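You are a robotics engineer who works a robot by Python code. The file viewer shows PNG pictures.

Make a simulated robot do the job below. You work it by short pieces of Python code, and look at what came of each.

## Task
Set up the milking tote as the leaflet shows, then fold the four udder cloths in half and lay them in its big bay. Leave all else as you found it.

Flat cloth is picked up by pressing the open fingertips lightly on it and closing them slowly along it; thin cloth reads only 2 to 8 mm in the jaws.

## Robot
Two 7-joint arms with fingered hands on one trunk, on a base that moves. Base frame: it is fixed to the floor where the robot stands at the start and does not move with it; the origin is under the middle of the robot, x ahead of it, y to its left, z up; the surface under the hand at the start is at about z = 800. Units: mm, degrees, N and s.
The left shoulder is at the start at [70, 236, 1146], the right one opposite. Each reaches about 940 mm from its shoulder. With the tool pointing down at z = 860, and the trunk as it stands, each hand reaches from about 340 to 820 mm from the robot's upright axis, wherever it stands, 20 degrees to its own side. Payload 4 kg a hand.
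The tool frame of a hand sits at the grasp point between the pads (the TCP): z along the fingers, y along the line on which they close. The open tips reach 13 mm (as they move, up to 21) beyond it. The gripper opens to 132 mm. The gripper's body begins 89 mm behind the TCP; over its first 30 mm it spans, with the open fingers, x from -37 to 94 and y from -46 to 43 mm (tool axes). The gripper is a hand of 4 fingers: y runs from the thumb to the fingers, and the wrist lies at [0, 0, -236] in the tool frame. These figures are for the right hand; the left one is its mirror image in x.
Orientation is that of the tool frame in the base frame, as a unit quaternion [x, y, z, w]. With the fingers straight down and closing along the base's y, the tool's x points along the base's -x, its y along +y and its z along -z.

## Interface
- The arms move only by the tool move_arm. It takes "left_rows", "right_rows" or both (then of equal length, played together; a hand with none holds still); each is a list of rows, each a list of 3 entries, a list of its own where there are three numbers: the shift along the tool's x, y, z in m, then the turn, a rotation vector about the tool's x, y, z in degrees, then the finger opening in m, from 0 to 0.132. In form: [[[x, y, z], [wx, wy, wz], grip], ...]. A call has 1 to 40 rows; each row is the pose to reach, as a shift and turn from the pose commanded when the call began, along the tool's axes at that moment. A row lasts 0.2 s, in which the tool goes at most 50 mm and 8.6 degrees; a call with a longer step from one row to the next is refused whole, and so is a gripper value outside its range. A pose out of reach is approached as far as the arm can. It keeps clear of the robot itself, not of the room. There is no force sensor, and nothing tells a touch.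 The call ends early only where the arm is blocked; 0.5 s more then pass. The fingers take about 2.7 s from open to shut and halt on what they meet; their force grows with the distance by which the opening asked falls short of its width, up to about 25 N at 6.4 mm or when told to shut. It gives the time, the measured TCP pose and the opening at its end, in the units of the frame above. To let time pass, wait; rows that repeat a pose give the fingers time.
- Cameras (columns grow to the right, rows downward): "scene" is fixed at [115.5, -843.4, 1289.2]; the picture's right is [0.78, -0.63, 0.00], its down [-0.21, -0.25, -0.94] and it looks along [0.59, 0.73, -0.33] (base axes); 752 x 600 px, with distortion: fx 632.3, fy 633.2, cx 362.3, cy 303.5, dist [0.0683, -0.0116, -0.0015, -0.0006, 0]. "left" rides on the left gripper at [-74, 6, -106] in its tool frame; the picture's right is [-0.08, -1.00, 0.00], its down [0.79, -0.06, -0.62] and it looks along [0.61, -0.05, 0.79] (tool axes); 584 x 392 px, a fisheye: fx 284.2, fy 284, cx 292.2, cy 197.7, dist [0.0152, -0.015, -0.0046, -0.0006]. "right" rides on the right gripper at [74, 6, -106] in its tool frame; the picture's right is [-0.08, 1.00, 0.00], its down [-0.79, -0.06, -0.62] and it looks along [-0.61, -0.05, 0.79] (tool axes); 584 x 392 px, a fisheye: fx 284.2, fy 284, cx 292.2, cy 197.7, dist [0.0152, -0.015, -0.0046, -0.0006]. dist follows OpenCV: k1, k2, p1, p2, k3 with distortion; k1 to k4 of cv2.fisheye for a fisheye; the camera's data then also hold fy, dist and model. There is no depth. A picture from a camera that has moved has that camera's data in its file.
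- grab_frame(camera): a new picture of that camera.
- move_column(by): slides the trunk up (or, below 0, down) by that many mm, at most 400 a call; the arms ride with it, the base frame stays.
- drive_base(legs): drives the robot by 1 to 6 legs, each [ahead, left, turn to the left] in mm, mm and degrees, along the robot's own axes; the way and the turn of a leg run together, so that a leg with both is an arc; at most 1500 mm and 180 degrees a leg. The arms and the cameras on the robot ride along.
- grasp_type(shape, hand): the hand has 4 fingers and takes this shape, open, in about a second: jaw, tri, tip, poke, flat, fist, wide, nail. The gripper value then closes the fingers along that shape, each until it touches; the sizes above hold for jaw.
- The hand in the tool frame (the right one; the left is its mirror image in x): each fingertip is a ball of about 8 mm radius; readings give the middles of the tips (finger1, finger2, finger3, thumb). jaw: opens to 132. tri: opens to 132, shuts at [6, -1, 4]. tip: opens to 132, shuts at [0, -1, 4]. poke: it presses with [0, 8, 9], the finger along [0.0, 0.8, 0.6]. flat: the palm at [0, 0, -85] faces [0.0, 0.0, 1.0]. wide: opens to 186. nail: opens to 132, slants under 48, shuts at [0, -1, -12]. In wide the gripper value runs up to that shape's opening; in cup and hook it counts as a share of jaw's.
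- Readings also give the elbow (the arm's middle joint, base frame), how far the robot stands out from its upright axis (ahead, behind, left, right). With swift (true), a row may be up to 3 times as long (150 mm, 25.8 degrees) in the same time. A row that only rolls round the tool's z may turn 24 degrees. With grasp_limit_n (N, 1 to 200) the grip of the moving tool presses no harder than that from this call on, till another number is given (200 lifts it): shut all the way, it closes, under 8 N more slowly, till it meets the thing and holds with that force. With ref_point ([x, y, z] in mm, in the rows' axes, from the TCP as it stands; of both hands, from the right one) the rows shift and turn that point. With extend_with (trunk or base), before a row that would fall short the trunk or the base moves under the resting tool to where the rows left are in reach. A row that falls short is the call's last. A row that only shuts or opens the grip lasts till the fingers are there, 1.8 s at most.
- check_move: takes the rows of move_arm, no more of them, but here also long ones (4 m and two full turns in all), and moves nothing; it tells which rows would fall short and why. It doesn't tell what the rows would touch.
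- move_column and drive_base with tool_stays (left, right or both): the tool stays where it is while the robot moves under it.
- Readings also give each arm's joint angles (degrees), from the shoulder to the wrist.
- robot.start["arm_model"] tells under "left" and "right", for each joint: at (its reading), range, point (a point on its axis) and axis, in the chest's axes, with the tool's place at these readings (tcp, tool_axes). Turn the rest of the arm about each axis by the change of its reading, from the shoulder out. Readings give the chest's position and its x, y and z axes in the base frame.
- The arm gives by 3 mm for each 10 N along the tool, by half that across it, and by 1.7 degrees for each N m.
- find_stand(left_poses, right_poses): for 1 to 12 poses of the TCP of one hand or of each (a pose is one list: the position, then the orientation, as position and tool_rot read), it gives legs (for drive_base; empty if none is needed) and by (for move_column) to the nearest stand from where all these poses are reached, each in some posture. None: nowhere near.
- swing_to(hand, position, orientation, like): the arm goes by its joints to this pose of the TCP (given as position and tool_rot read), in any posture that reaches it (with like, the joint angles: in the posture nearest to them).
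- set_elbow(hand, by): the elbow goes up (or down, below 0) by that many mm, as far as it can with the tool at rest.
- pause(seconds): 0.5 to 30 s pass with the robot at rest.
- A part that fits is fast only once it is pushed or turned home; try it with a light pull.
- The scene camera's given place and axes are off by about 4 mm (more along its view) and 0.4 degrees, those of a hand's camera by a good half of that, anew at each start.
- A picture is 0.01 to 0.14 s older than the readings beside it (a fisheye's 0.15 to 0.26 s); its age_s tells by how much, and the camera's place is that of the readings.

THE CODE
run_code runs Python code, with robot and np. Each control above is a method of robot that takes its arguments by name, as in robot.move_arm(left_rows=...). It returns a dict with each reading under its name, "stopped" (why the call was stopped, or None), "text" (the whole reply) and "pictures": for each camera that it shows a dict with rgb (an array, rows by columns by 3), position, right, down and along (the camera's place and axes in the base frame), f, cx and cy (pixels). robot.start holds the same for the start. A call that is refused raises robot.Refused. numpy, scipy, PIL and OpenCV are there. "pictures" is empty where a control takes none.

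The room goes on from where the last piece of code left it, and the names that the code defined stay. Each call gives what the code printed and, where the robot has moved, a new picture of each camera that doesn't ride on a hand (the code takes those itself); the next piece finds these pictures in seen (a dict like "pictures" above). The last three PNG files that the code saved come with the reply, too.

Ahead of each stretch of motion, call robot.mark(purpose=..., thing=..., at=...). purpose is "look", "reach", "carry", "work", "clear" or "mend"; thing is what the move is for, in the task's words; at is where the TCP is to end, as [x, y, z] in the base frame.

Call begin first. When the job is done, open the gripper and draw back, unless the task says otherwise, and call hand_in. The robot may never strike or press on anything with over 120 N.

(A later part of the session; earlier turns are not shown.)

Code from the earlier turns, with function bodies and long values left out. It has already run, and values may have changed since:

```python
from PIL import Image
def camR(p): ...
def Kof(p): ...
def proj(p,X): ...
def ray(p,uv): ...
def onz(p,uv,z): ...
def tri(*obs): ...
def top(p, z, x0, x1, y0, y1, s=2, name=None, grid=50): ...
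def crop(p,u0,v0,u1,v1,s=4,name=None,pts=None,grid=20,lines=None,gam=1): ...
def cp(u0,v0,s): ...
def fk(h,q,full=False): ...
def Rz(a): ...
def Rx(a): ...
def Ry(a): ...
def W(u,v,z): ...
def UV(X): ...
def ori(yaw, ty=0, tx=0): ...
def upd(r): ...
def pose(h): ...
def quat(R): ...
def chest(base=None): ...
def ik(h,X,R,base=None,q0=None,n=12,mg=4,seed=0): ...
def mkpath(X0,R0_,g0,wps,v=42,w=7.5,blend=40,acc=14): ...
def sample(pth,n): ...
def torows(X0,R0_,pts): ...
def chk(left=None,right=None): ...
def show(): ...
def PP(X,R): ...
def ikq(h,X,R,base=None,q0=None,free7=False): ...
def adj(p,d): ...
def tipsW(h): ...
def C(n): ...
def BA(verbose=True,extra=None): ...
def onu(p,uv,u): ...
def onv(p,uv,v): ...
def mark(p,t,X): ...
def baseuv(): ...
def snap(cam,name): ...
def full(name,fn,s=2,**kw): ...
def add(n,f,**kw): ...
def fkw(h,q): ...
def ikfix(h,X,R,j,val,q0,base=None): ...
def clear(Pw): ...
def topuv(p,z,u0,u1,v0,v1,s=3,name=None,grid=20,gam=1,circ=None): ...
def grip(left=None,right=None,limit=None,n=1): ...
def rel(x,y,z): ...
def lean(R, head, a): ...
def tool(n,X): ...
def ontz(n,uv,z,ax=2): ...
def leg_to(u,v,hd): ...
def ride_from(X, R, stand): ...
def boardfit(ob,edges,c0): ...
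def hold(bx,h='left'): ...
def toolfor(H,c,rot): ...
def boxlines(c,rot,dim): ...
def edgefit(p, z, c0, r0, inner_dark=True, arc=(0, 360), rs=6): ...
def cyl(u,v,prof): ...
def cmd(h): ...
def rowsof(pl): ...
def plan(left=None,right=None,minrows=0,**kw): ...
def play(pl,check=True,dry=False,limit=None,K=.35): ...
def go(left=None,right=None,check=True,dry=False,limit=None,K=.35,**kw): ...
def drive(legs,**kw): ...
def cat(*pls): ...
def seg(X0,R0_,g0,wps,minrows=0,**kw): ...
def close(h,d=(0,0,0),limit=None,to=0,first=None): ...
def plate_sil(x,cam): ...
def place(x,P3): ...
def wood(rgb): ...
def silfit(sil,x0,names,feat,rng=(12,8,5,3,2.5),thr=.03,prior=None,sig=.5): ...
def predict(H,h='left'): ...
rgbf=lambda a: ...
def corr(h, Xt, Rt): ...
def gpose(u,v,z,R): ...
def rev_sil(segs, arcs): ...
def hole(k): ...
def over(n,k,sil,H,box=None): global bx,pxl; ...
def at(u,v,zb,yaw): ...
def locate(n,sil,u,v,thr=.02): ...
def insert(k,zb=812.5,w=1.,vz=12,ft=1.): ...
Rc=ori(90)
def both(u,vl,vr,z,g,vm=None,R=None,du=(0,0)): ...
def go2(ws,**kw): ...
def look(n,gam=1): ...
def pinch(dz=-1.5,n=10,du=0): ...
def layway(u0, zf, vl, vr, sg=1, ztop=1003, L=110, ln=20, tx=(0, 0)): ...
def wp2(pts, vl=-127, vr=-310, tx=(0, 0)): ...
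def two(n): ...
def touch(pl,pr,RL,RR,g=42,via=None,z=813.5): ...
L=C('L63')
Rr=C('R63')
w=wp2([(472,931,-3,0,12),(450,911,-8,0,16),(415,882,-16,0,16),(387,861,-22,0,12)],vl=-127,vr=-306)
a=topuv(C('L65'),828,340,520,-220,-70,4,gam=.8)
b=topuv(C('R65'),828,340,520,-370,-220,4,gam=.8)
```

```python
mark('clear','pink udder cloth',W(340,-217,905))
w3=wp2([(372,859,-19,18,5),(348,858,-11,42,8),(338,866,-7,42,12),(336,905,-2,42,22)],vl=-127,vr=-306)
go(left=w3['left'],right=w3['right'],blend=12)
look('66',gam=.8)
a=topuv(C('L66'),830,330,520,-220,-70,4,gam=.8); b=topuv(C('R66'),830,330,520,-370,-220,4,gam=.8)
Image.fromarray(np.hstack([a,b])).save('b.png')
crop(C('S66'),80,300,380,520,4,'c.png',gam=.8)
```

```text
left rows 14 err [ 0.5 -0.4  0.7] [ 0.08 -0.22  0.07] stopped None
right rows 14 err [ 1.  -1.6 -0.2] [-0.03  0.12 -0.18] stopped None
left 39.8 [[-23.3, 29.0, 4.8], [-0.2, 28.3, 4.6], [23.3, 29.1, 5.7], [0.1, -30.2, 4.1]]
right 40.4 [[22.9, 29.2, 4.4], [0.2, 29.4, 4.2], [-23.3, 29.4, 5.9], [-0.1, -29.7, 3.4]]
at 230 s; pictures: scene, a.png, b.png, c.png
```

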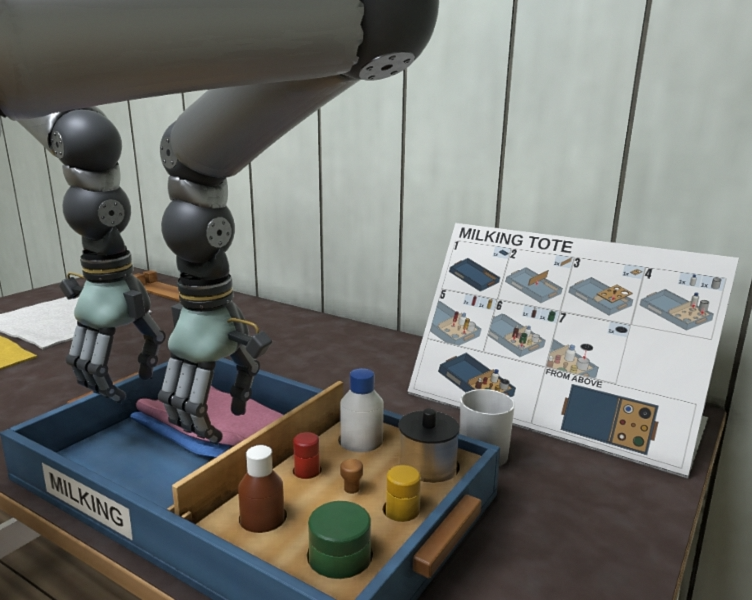

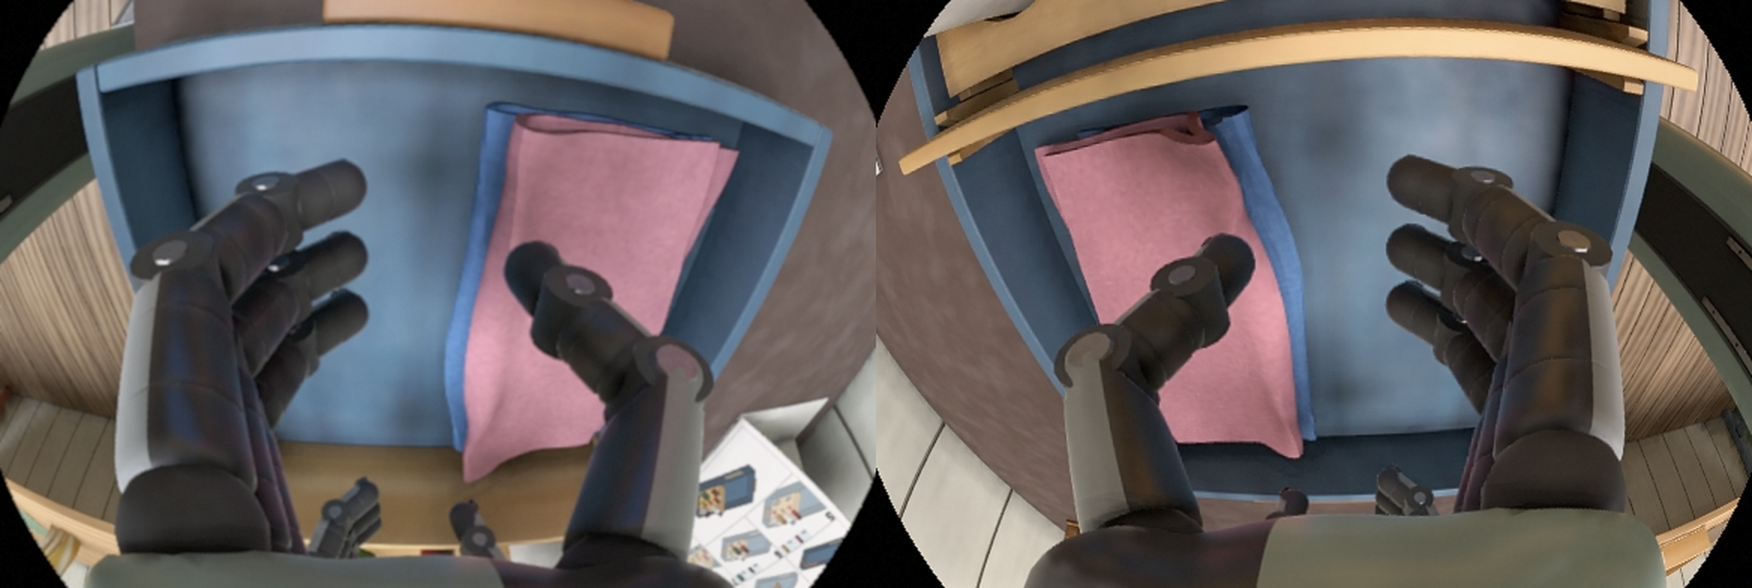

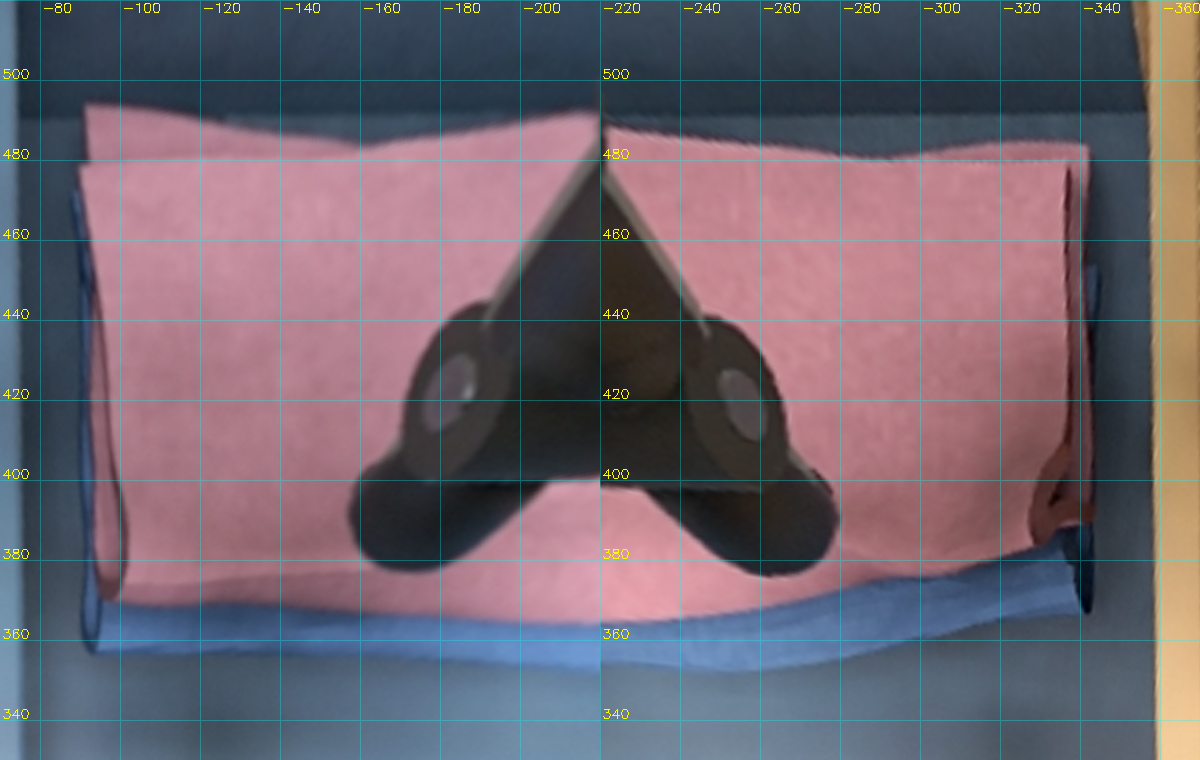

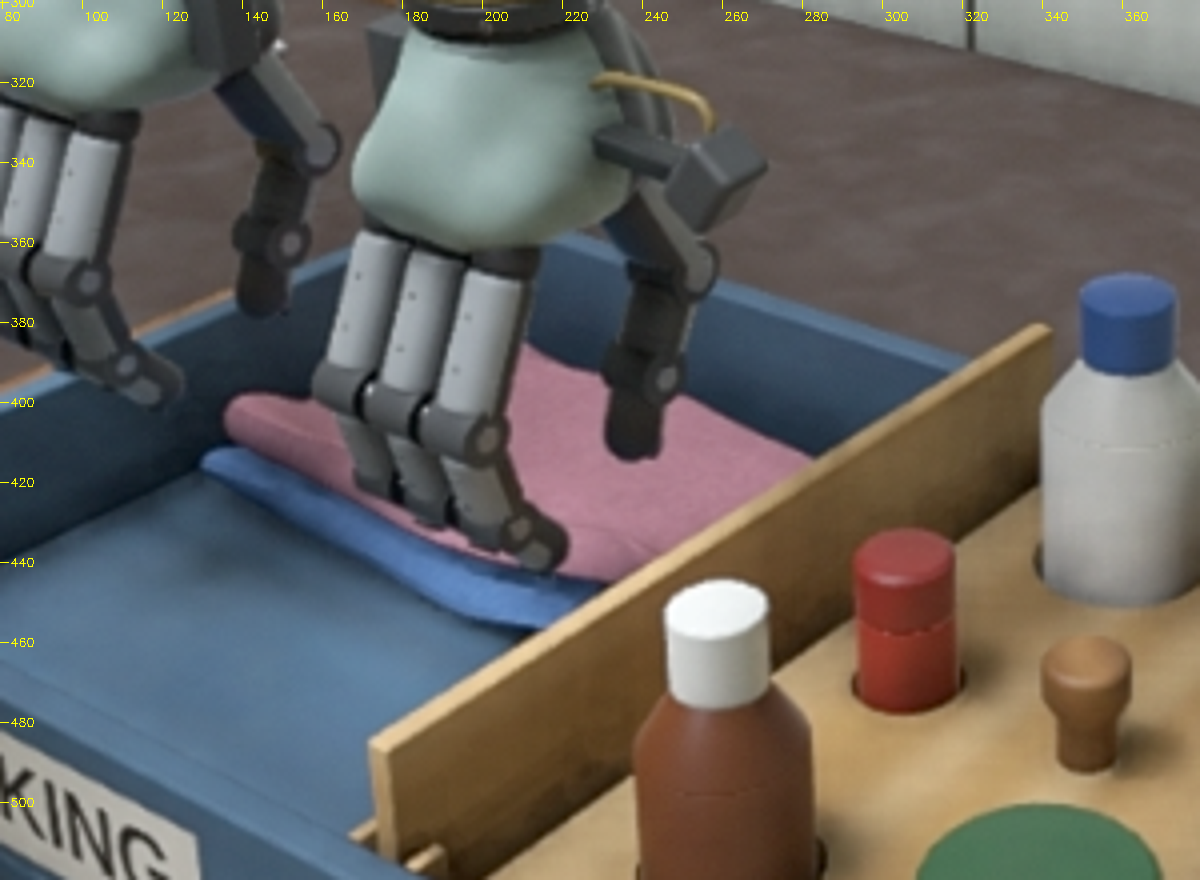

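```python
a=crop(C('L66'),280,260,420,340,6,gam=.7); b=crop(C('R66'),160,55,300,135,6,gam=.7)
Image.fromarray(np.vstack([a,b])).save('a.png')
a=crop(C('R66'),180,250,320,330,6,gam=.7); b=crop(C('L66'),300,55,440,135,6,gam=.7)
Image.fromarray(np.vstack([a,b])).save('b.png')
```

```text
at 230 s; pictures: a.png, b.png
```

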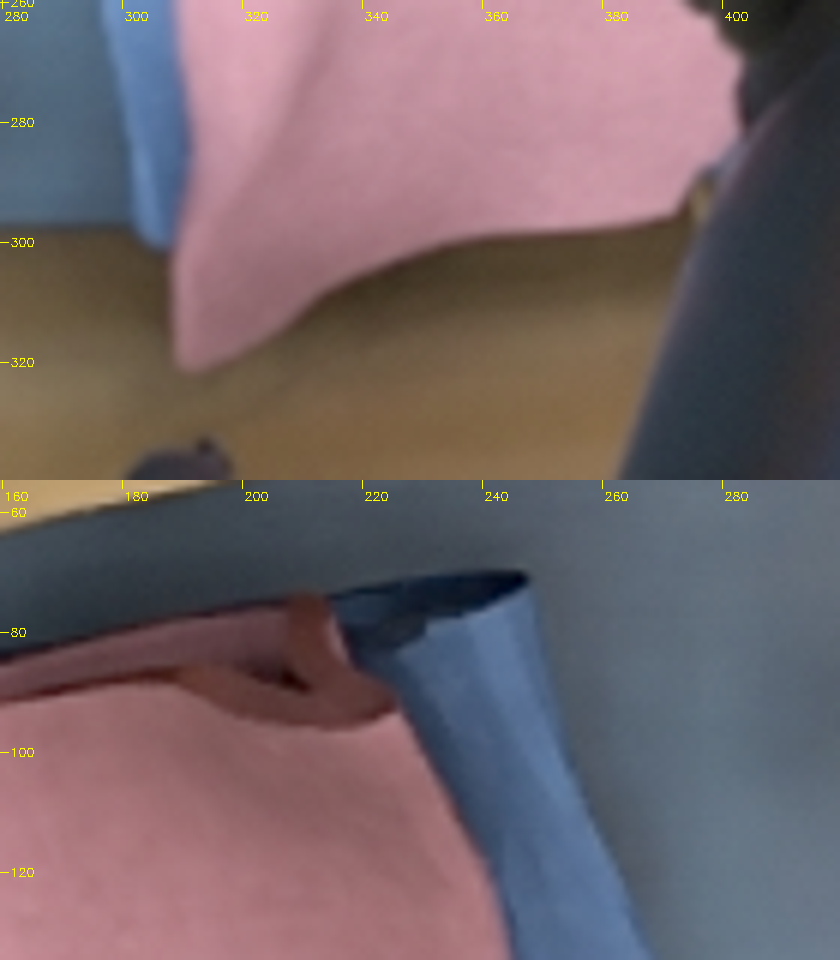

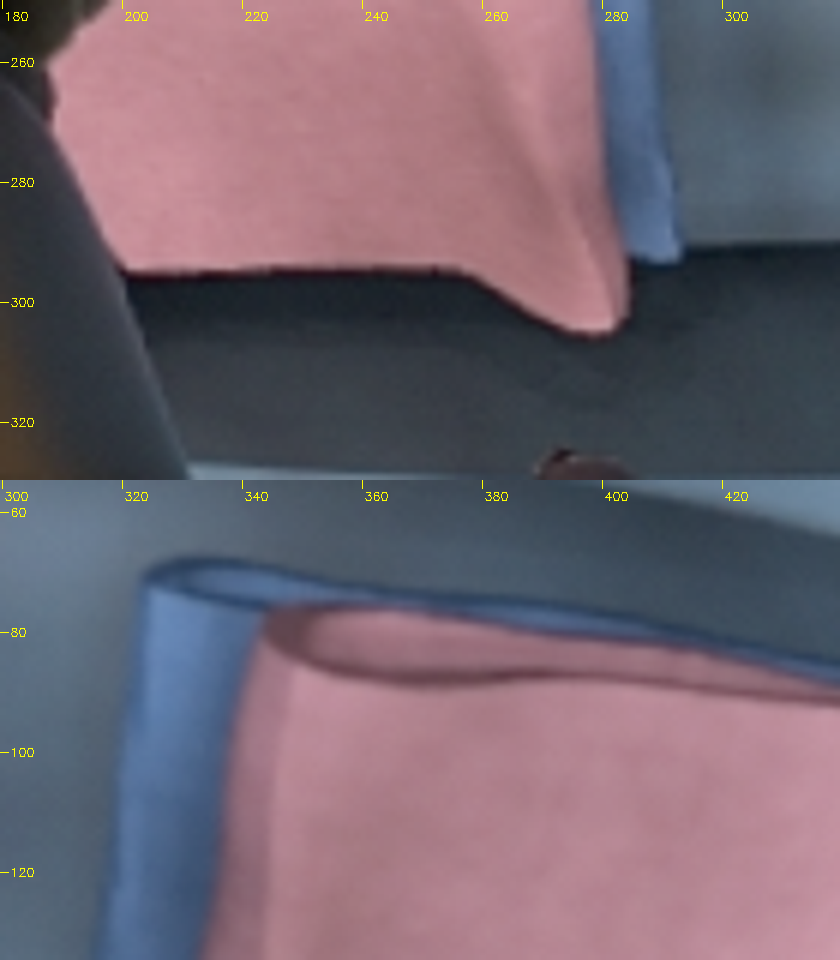

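```python
L=C('L66');Rr=C('R66')
for nm,a,b in [('right top',(311.5,321.5),(225,94)),('left top',(350,87),(279,305)),('blue right',(304,300),(245,73)),('blue left',(327,73),(292,293))]:
    X,e=tri((L,a),(Rr,b)); print(nm,UV(X).round(1),e)
```

```text
right top [ 374.8 -337.6  864.3] [1.0, 1.0]
left top [371.5 -97.4 849. ] [1.4, 1.4]
blue right [ 368.7 -341.5  833.8] [1.2, 1.2]
blue left [358.8 -94.2 831.1] [0.2, 0.2]
at 230 s; pictures: none, as the robot has not moved
```

```python
mark('work','pink udder cloth: pat the fold flat',W(390,-315,857))
go(right=[(W(412,-314,888),Rc,42,24),(W(411,-315,870),Rc,42,12),(W(397,-315,858),Rc,42,7),(W(390,-315,857),Rc,42,5),(W(386,-313,872),Rc,42,12),(W(350,-307,905),Rc,42,24)],blend=8)
look('67',gam=.8)
a=crop(C('L67'),280,260,420,340,6,gam=.7); b=crop(C('R67'),160,55,300,135,6,gam=.7)
Image.fromarray(np.vstack([a,b])).save('b.png')
a=topuv(C('L67'),830,330,520,-220,-70,4,gam=.8); b=topuv(C('R67'),830,330,520,-370,-220,4,gam=.8)
Image.fromarray(np.hstack([a,b])).save('c.png')
```

```text
right rows 15 err [-0.1  0.8 -0.7] [-0.05 -0.32 -0.34] stopped None
left 39.8 [[-23.3, 29.0, 4.8], [-0.2, 28.3, 4.6], [23.3, 29.1, 5.7], [0.1, -30.2, 4.1]]
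right 40.4 [[22.9, 29.2, 4.4], [0.2, 29.4, 4.2], [-23.0, 28.8, 5.6], [-0.1, -29.7, 3.4]]
at 234 s; pictures: scene, a.png, b.png, c.png
```

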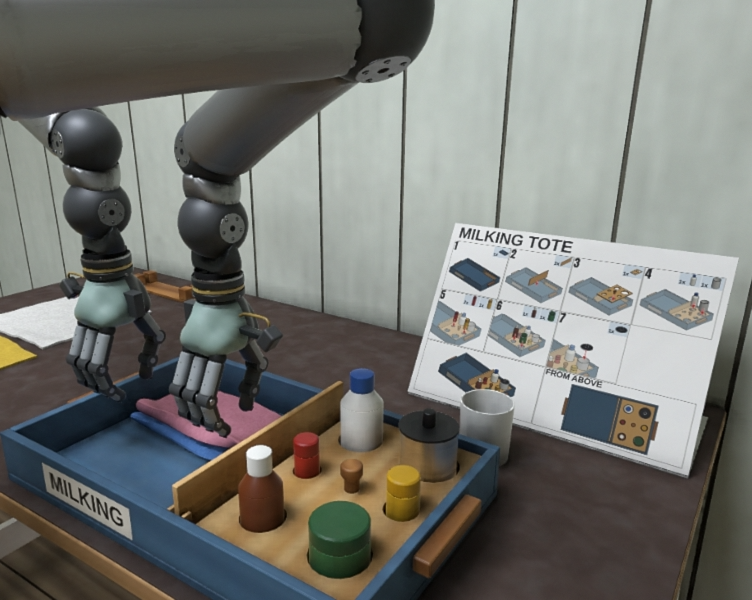

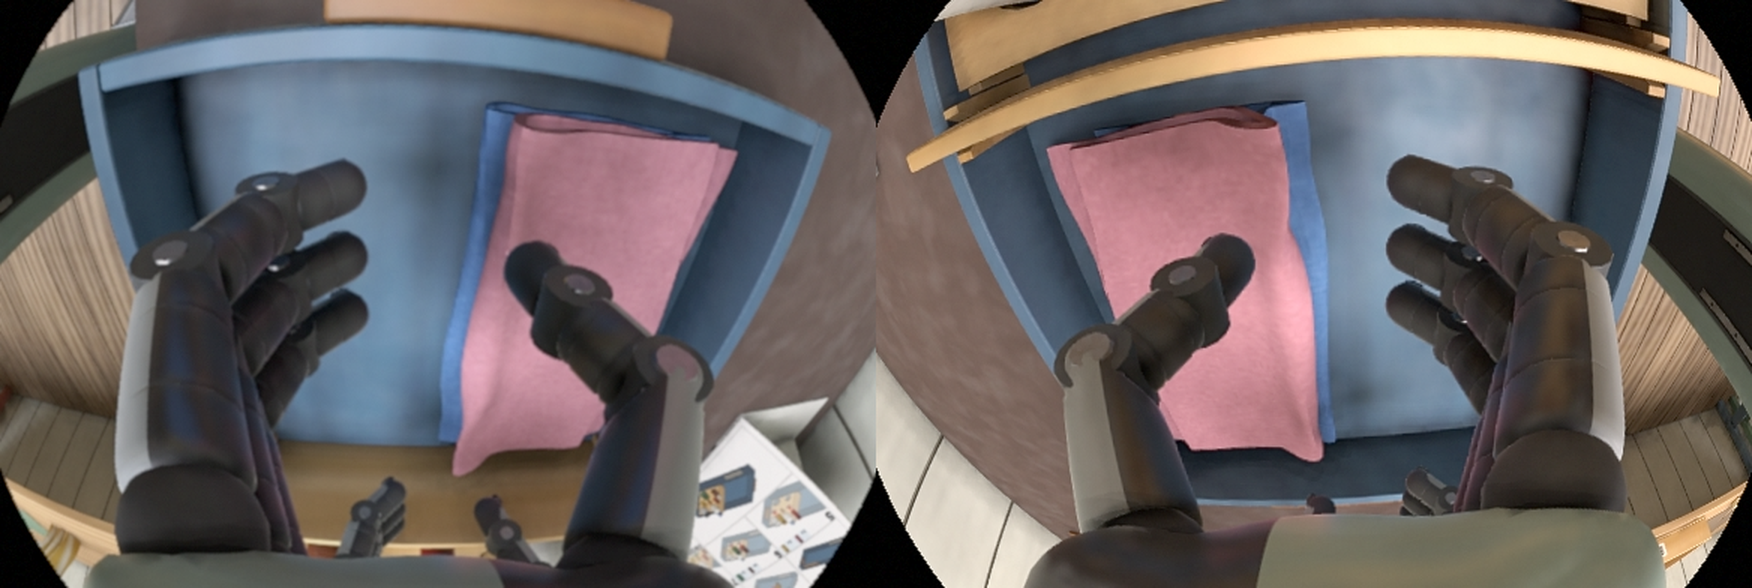

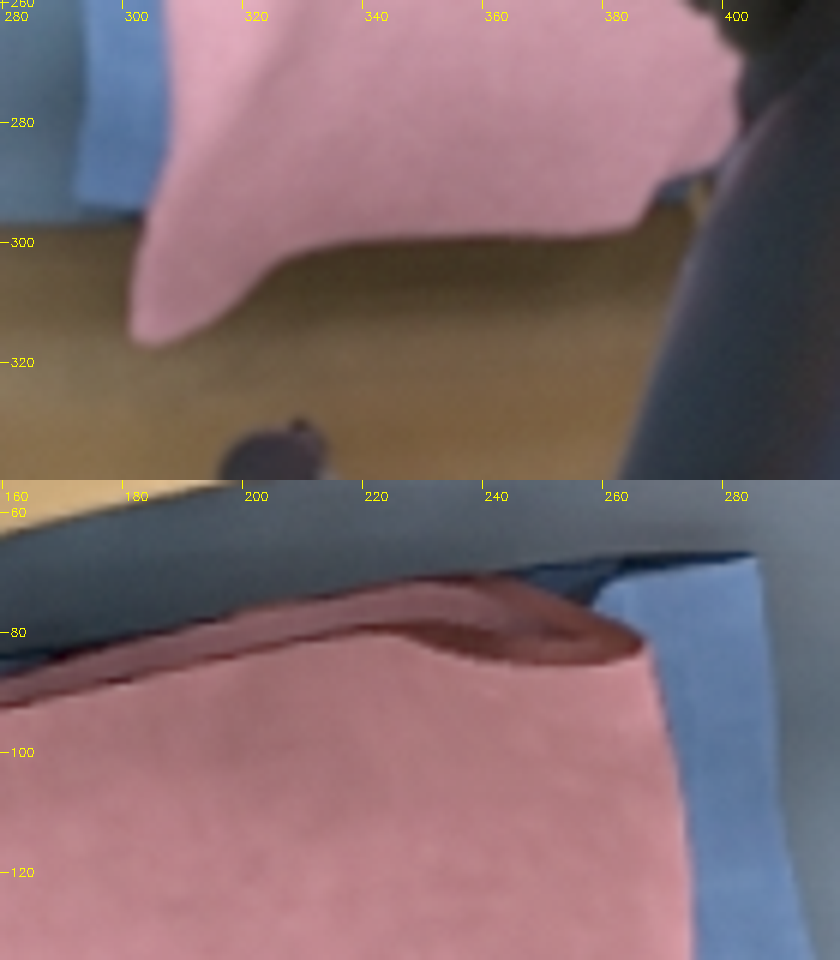

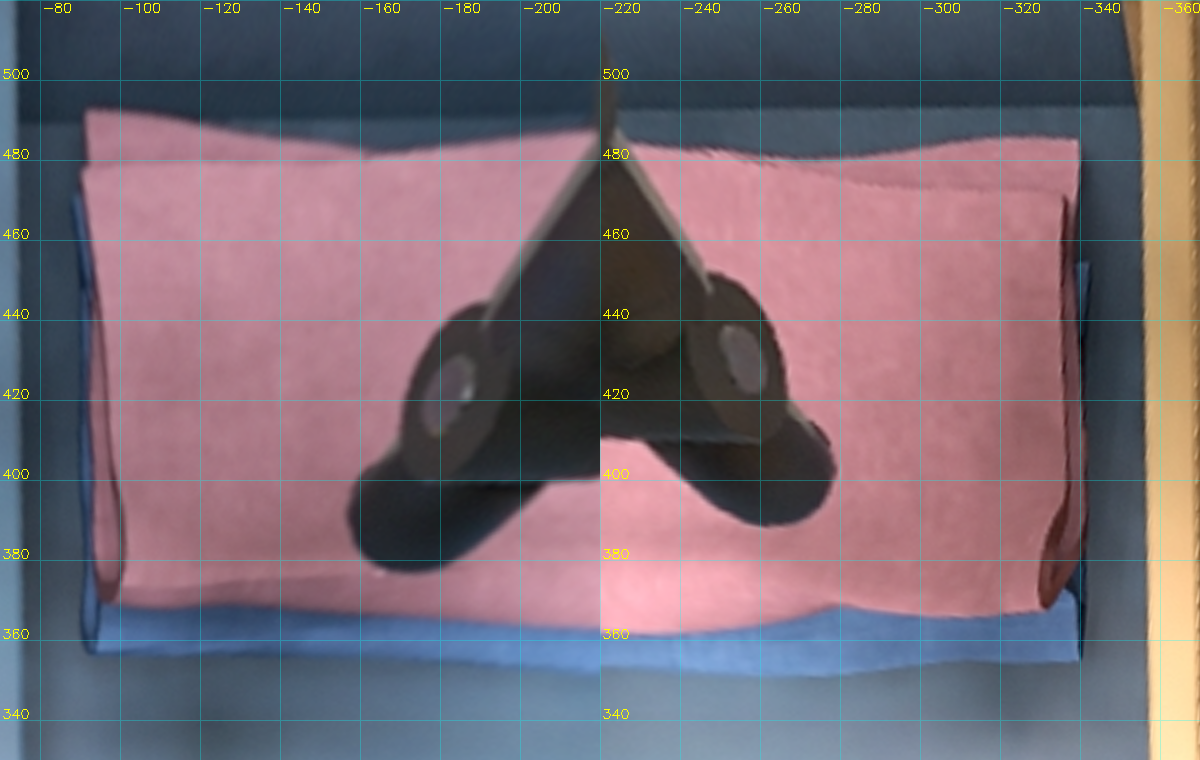

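```python
mark('reach','yellow udder cloth',W(303,406,814))
drive([leg_to(-125,255,0.4)]); show()
look('68')
a=topuv(C('L68'),805,160,460,260,560,2.5); b=topuv(C('R68'),805,160,460,260,560,2.5)
Image.fromarray(np.hstack([a,b])).save('b.png')
```

```text
left uvz [296.3 265.7 904.9] yaw 89.9 z [ 0.04  0.   -1.  ] grip 39.8 q [99.5, 9.6, -114.9, 110.8, -65.4, -1.6, 8.9] elbow [ 291.  522. 1340.]
right uvz [308.8  85.8 904.1] yaw 89.7 z [ 0.  0. -1.] grip 40.4 q [102.0, 35.5, -120.5, 119.4, -64.9, -3.0, -8.7] elbow [ 241. -157. 1344.]
base uv [-123.71  253.93] hd 0.3 chest z 1295.2 t 236.3 stopped None
left 39.8 [[-23.3, 29.0, 4.8], [-0.2, 28.3, 4.6], [23.3, 29.1, 5.7], [0.1, -30.2, 4.1]]
right 40.4 [[22.9, 29.2, 4.4], [0.2, 29.4, 4.2], [-23.0, 28.8, 5.6], [-0.1, -29.7, 3.4]]
at 236 s; pictures: scene, a.png, b.png
```

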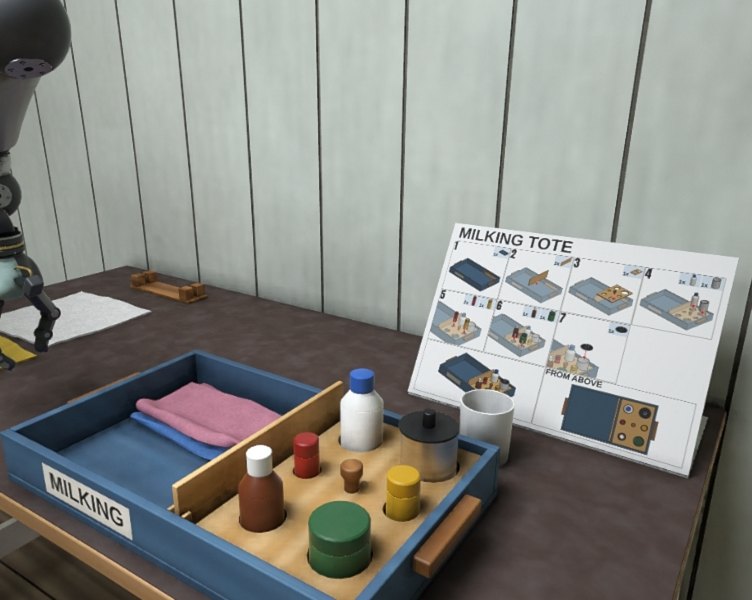

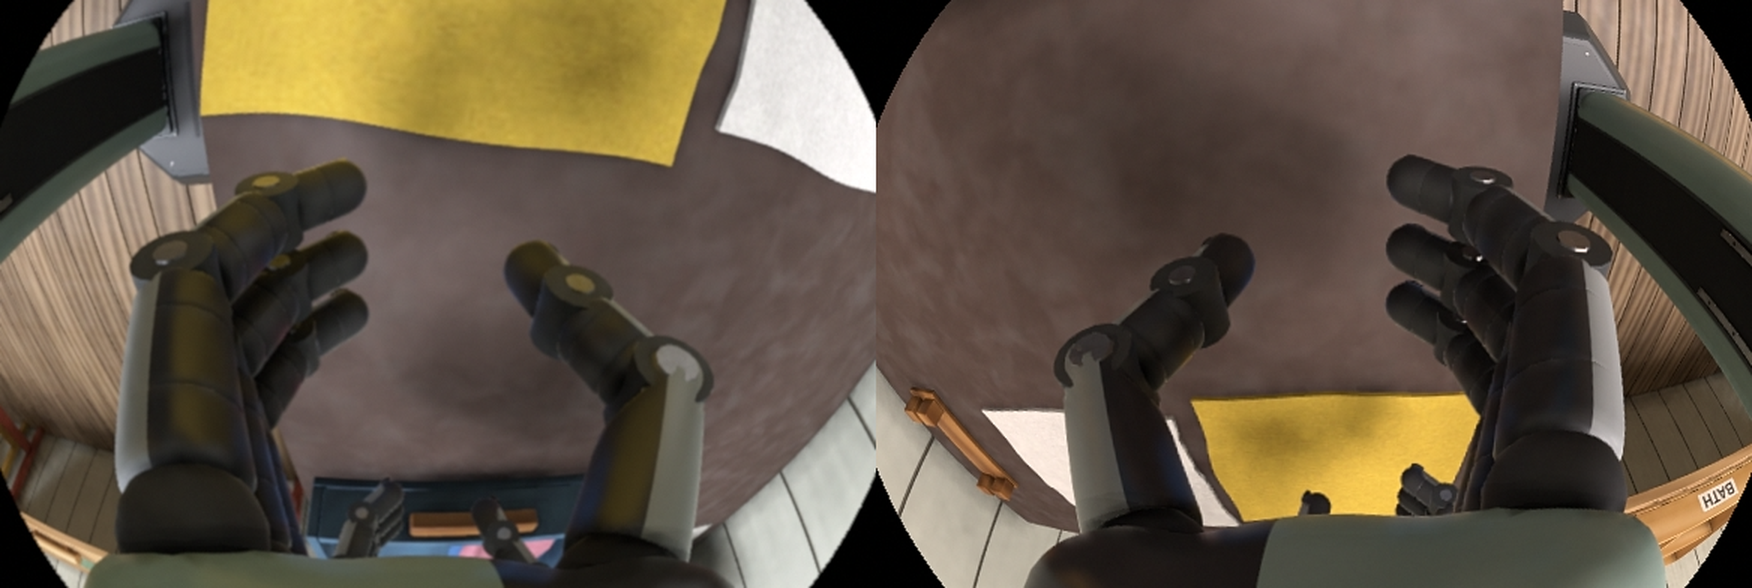

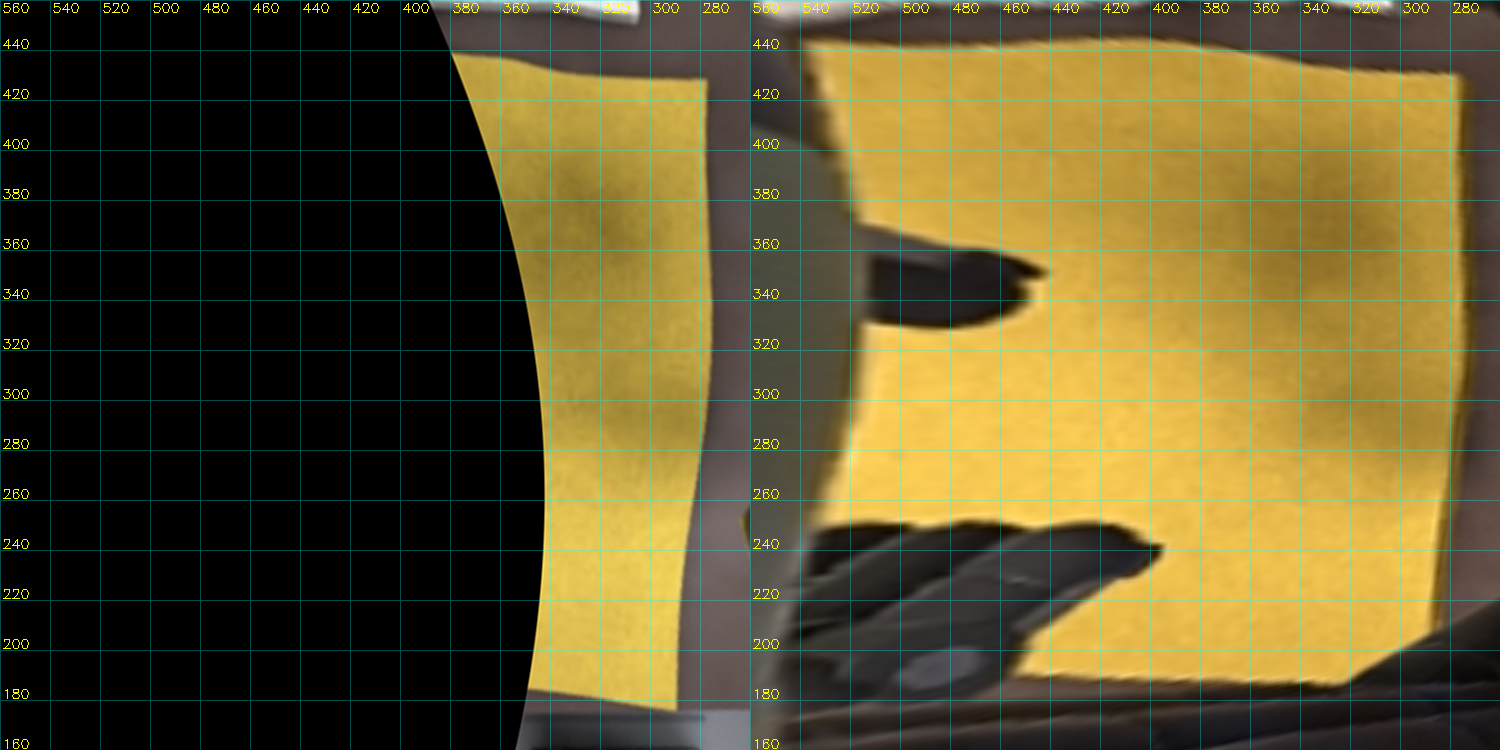

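```python
RL=ori(88,tx=-1.5); RR=ori(88,tx=-2.5)
go(left=[(W(306,495,870),RL,44,40)],right=[(W(300,314,870),RR,44,40)])
look('69')
a=topuv(C('L69'),805,160,460,400,560,3); b=topuv(C('R69'),805,160,460,250,410,3)
Image.fromarray(np.hstack([a,b])).save('b.png')
```

```text
left rows 9 err [-1.5  2.1 -1. ] [-0.04  0.06 -0.06] stopped None
right rows 9 err [0.9 3.8 0.1] [-0.34  0.01 -0.28] stopped None
left 41.4 [[-22.7, 29.8, 5.3], [-0.2, 28.3, 4.6], [23.5, 29.9, 6.1], [0.6, -31.4, 3.5]]
right 41.8 [[22.7, 29.4, 5.2], [0.2, 29.4, 4.2], [-23.1, 30.1, 5.3], [1.0, -31.3, 4.0]]
at 239 s; pictures: scene, a.png, b.png
```

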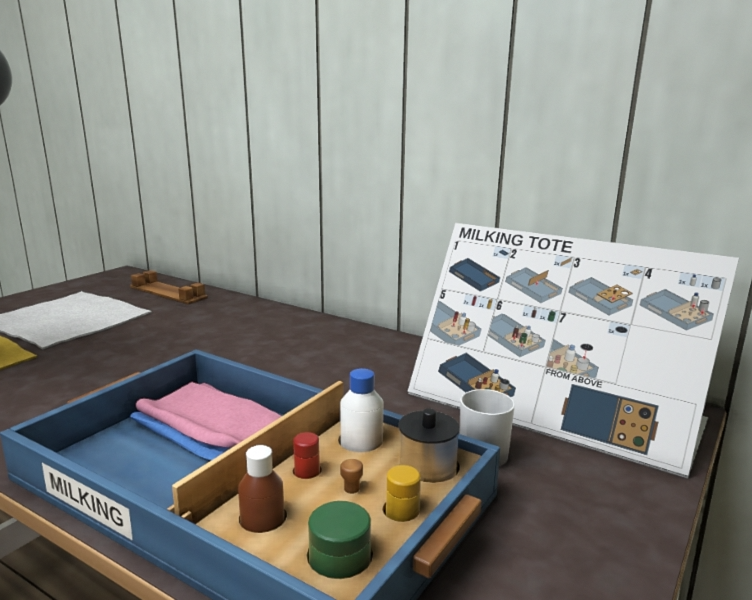

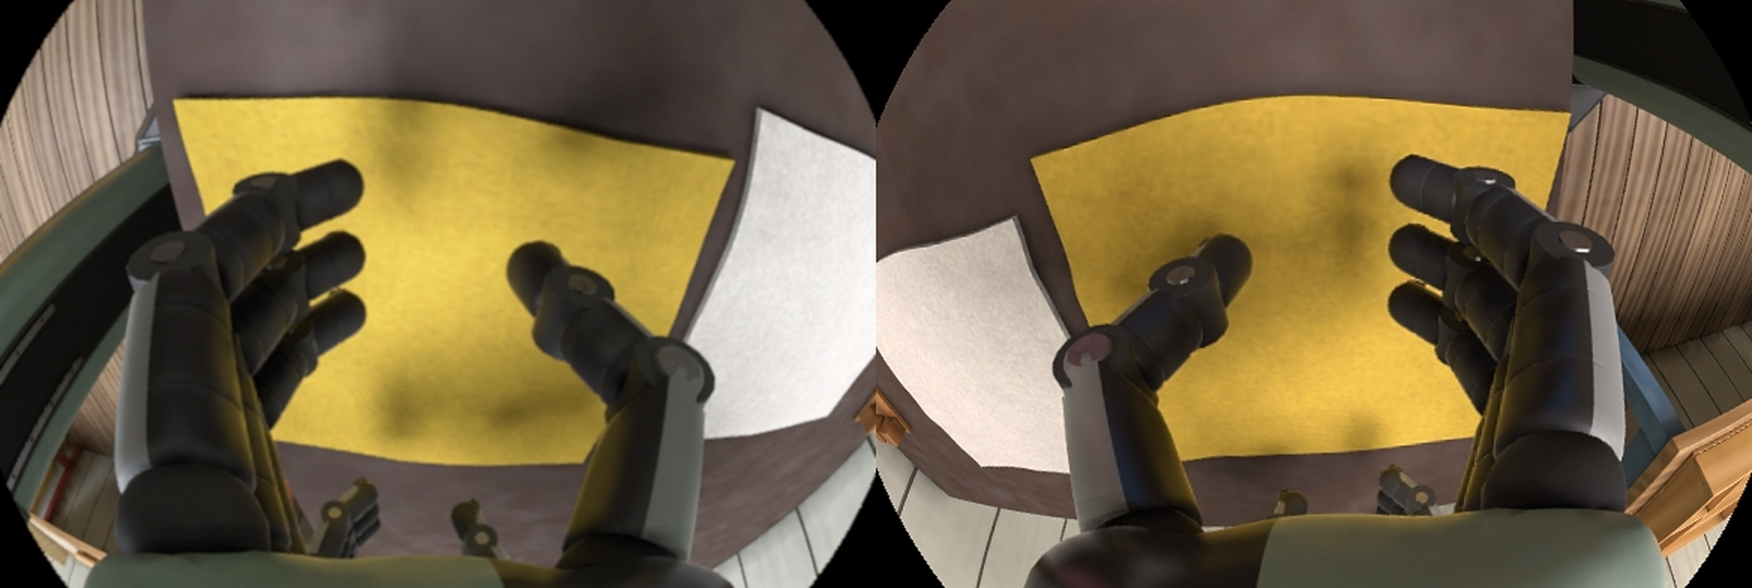

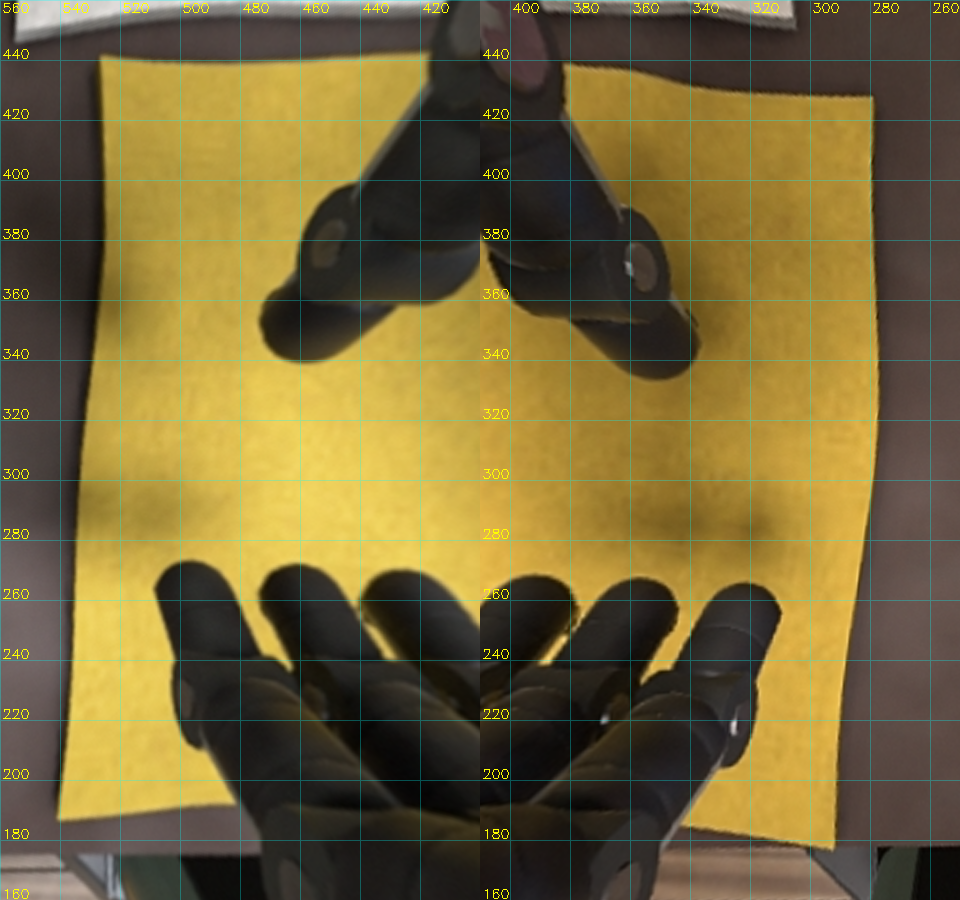

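```python
RL=ori(87,tx=-1.5); RR=ori(87,tx=-2.5)
touch((311.5,496),(300.5,315),RL,RR,g=44)
show(); look('70')
for h in('left','right'): print(h,[round(float(t[2]),1) for t in tipsW(h)])
```

```text
left rows 6 err [0.5 0.3 4.5] [ 0.05 -0.29 -0.11] stopped None
right rows 6 err [-0.1  1.8  2.8] [-0.4  -0.31  0.31] stopped None
left uvz [312.  496.3 818. ] yaw 86.9 z [-0.02  0.   -1.  ] grip 42.4 q [91.4, 43.3, -123.5, 110.1, -59.4, -8.8, -29.5] elbow [ 211.  714. 1284.]
right uvz [300.4 316.8 816.3] yaw 87.3 z [-0.04 -0.01 -1.  ] grip 42.7 q [87.1, -2.6, -116.8, 88.4, -63.4, -0.3, 4.2] elbow [ 288.   65. 1260.]
base uv [-123.75  254.15] hd 0.4 chest z 1290.6 t 240.8 stopped None
left 42.4 [[-22.7, 29.8, 5.3], [-0.2, 28.3, 4.6], [23.5, 29.9, 6.1], [0.6, -31.4, 3.5]]
right 42.7 [[22.7, 29.4, 5.2], [0.1, 30.0, 4.9], [-23.1, 30.1, 5.3], [0.5, -30.6, 2.9]]
left [813.4, 814.0, 812.5, 813.8]
right [812.4, 812.5, 812.0, 812.2]
at 241 s; pictures: scene, a.png
```

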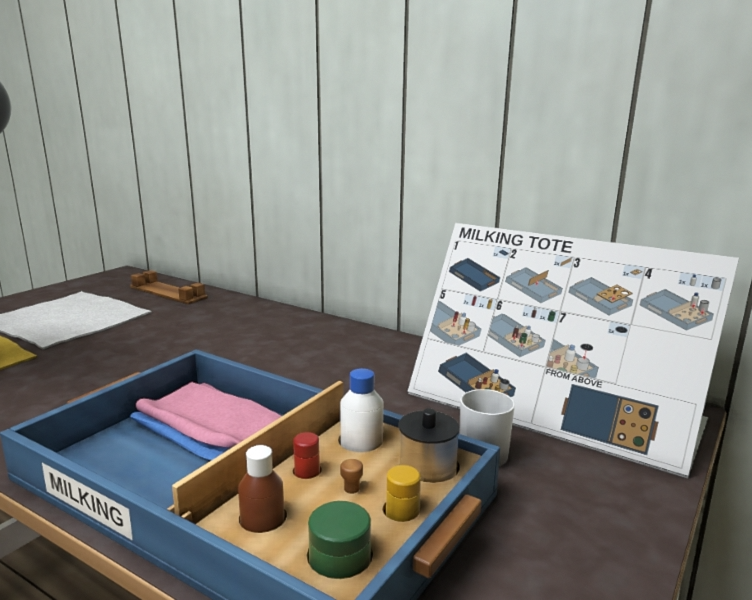

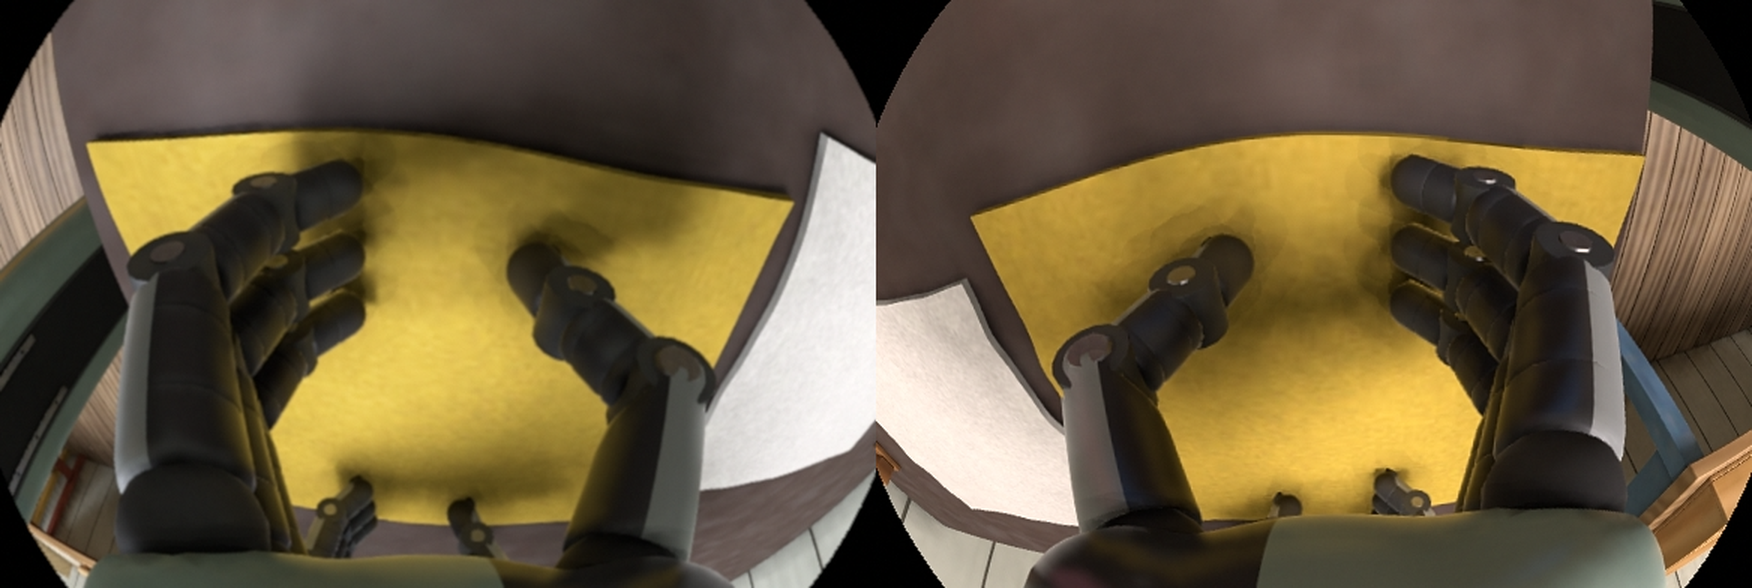

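```python
pinch(dz=-1.5,n=9)
show(); look('71')
a=topuv(C('L71'),805,170,450,400,570,3); b=topuv(C('R71'),805,170,450,250,420,3)
Image.fromarray(np.hstack([a,b])).save('b.png')
```

```text
left rows 10 err [-0.6 -0.4  2.4] [-0.    0.38 -0.2 ] stopped None
right rows 10 err [-0.7  2.1  3.2] [-0.    0.11  0.3 ] stopped None
left uvz [310.9 495.6 814.4] yaw 86.8 z [-0.03  0.   -1.  ] grip 8.8 q [91.2, 43.0, -123.5, 109.6, -59.5, -8.1, -29.7] elbow [ 215.  711. 1278.]
right uvz [299.8 317.1 815.2] yaw 87.3 z [-0.05  0.   -1.  ] grip 11.2 q [86.8, -2.4, -116.7, 88.2, -63.0, 0.1, 3.6] elbow [ 287.   65. 1261.]
base uv [-123.72  254.24] hd 0.4 chest z 1290.5 t 243.6 stopped None
left 8.8 [[-23.4, 6.1, 3.4], [0.2, 14.4, 4.1], [22.4, 7.0, 3.3], [0.1, -4.9, 0.7]]
right 11.2 [[23.2, 6.8, 3.5], [0.0, 14.8, 4.8], [-23.2, 9.3, 2.6], [-0.3, -6.6, -0.3]]
at 244 s; pictures: scene, a.png, b.png
```

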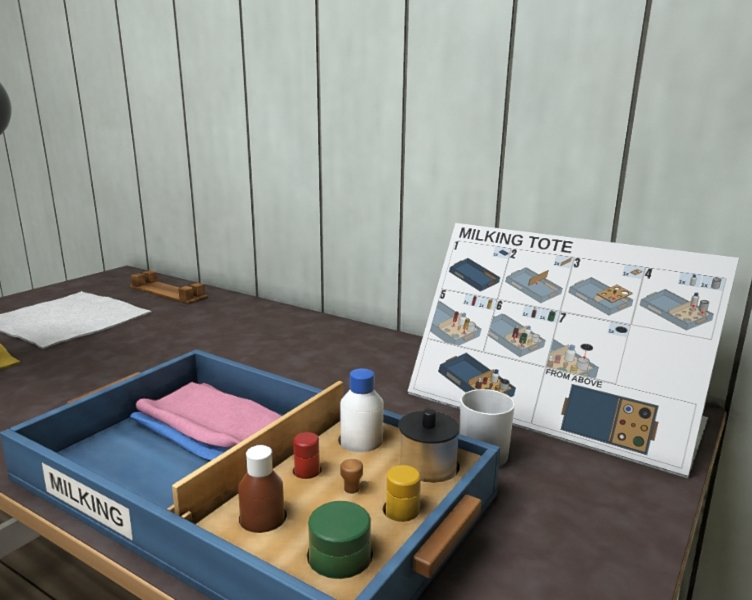

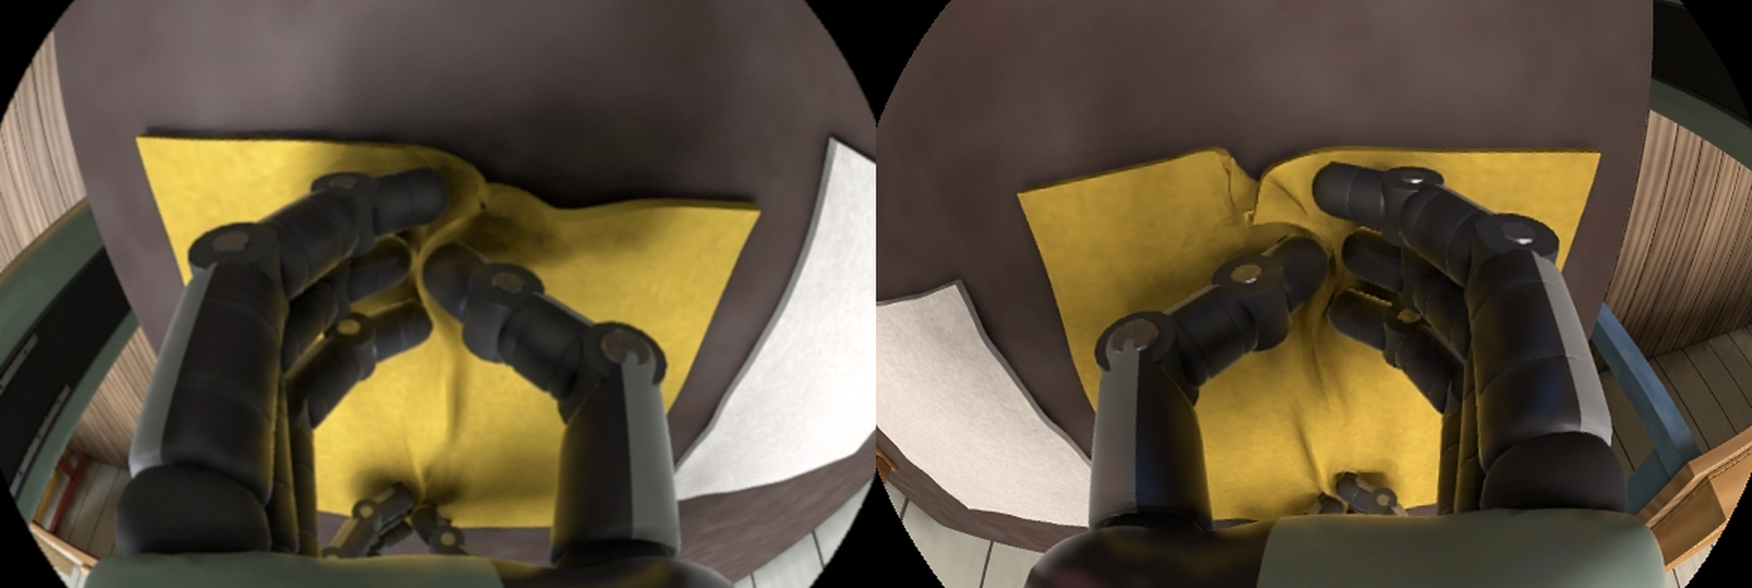

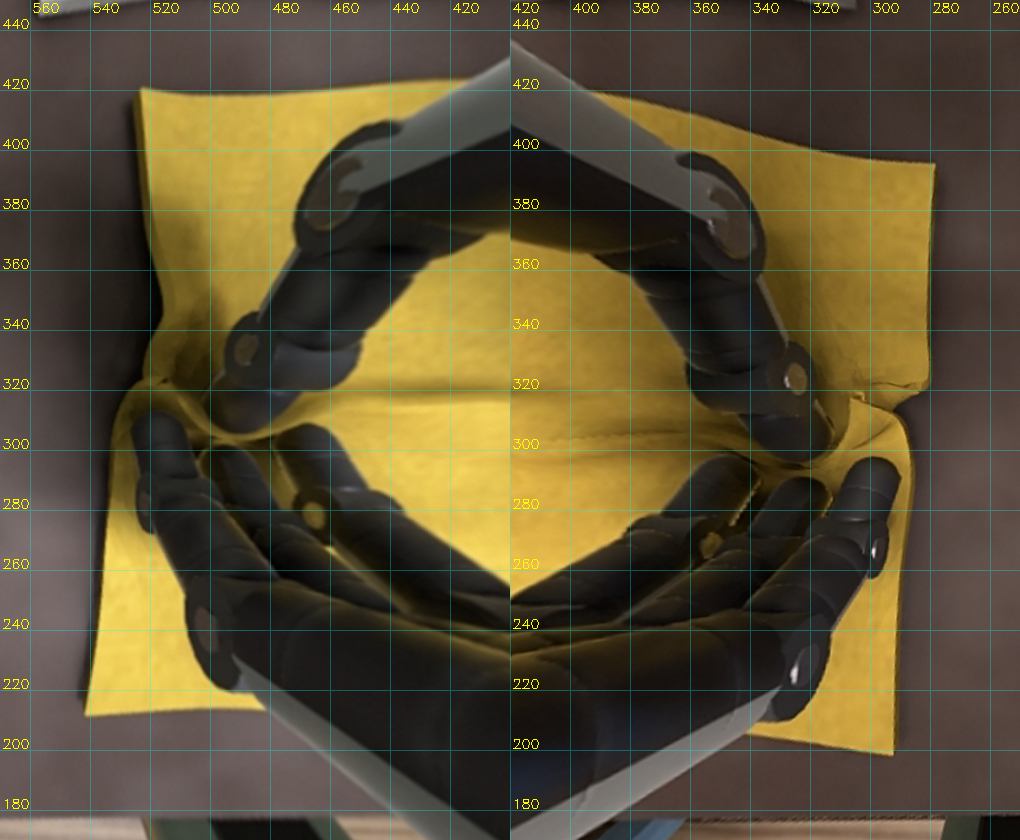

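```python
mark('work','yellow udder cloth: fold in half by lifting its middle',W(300,403,1015))
go(left=[(W(310,495,850),ori(87.5,tx=-1),0,14),(W(300,492,1015),Rc,0,30)],right=[(W(300,316,850),ori(87.5,tx=-2),0,14),(W(300,312,1015),Rc,0,30)])
show(); look('72')
```

```text
left rows 10 err [-1.   2.4  0.8] [-0.44 -0.18 -0.02] stopped None
right rows 10 err [0.3 3.  0.9] [-0.16  0.02 -0.18] stopped None
left uvz [ 299.   494.4 1015.8] yaw 90.0 z [ 0.   -0.01 -1.  ] grip 6.0 q [120.3, 48.8, -120.6, 127.7, -72.2, 11.0, -15.0] elbow [ 164.  736. 1408.]
right uvz [ 300.3  315.  1015.9] yaw 89.8 z [-0. -0. -1.] grip 2.4 q [112.0, 1.7, -107.3, 104.2, -68.6, 17.3, 12.8] elbow [ 272.   44. 1417.]
base uv [-123.75  254.15] hd 0.4 chest z 1294.6 t 246.1 stopped None
left 6.0 [[-23.0, 3.3, 2.0], [-0.1, 14.3, 5.4], [23.5, 4.0, 3.5], [0.1, -5.9, 0.5]]
right 2.4 [[22.8, 2.0, 3.4], [-0.4, 13.4, 6.7], [-23.1, 2.3, 2.5], [-0.5, -3.7, -0.2]]
at 246 s; pictures: scene, a.png
```

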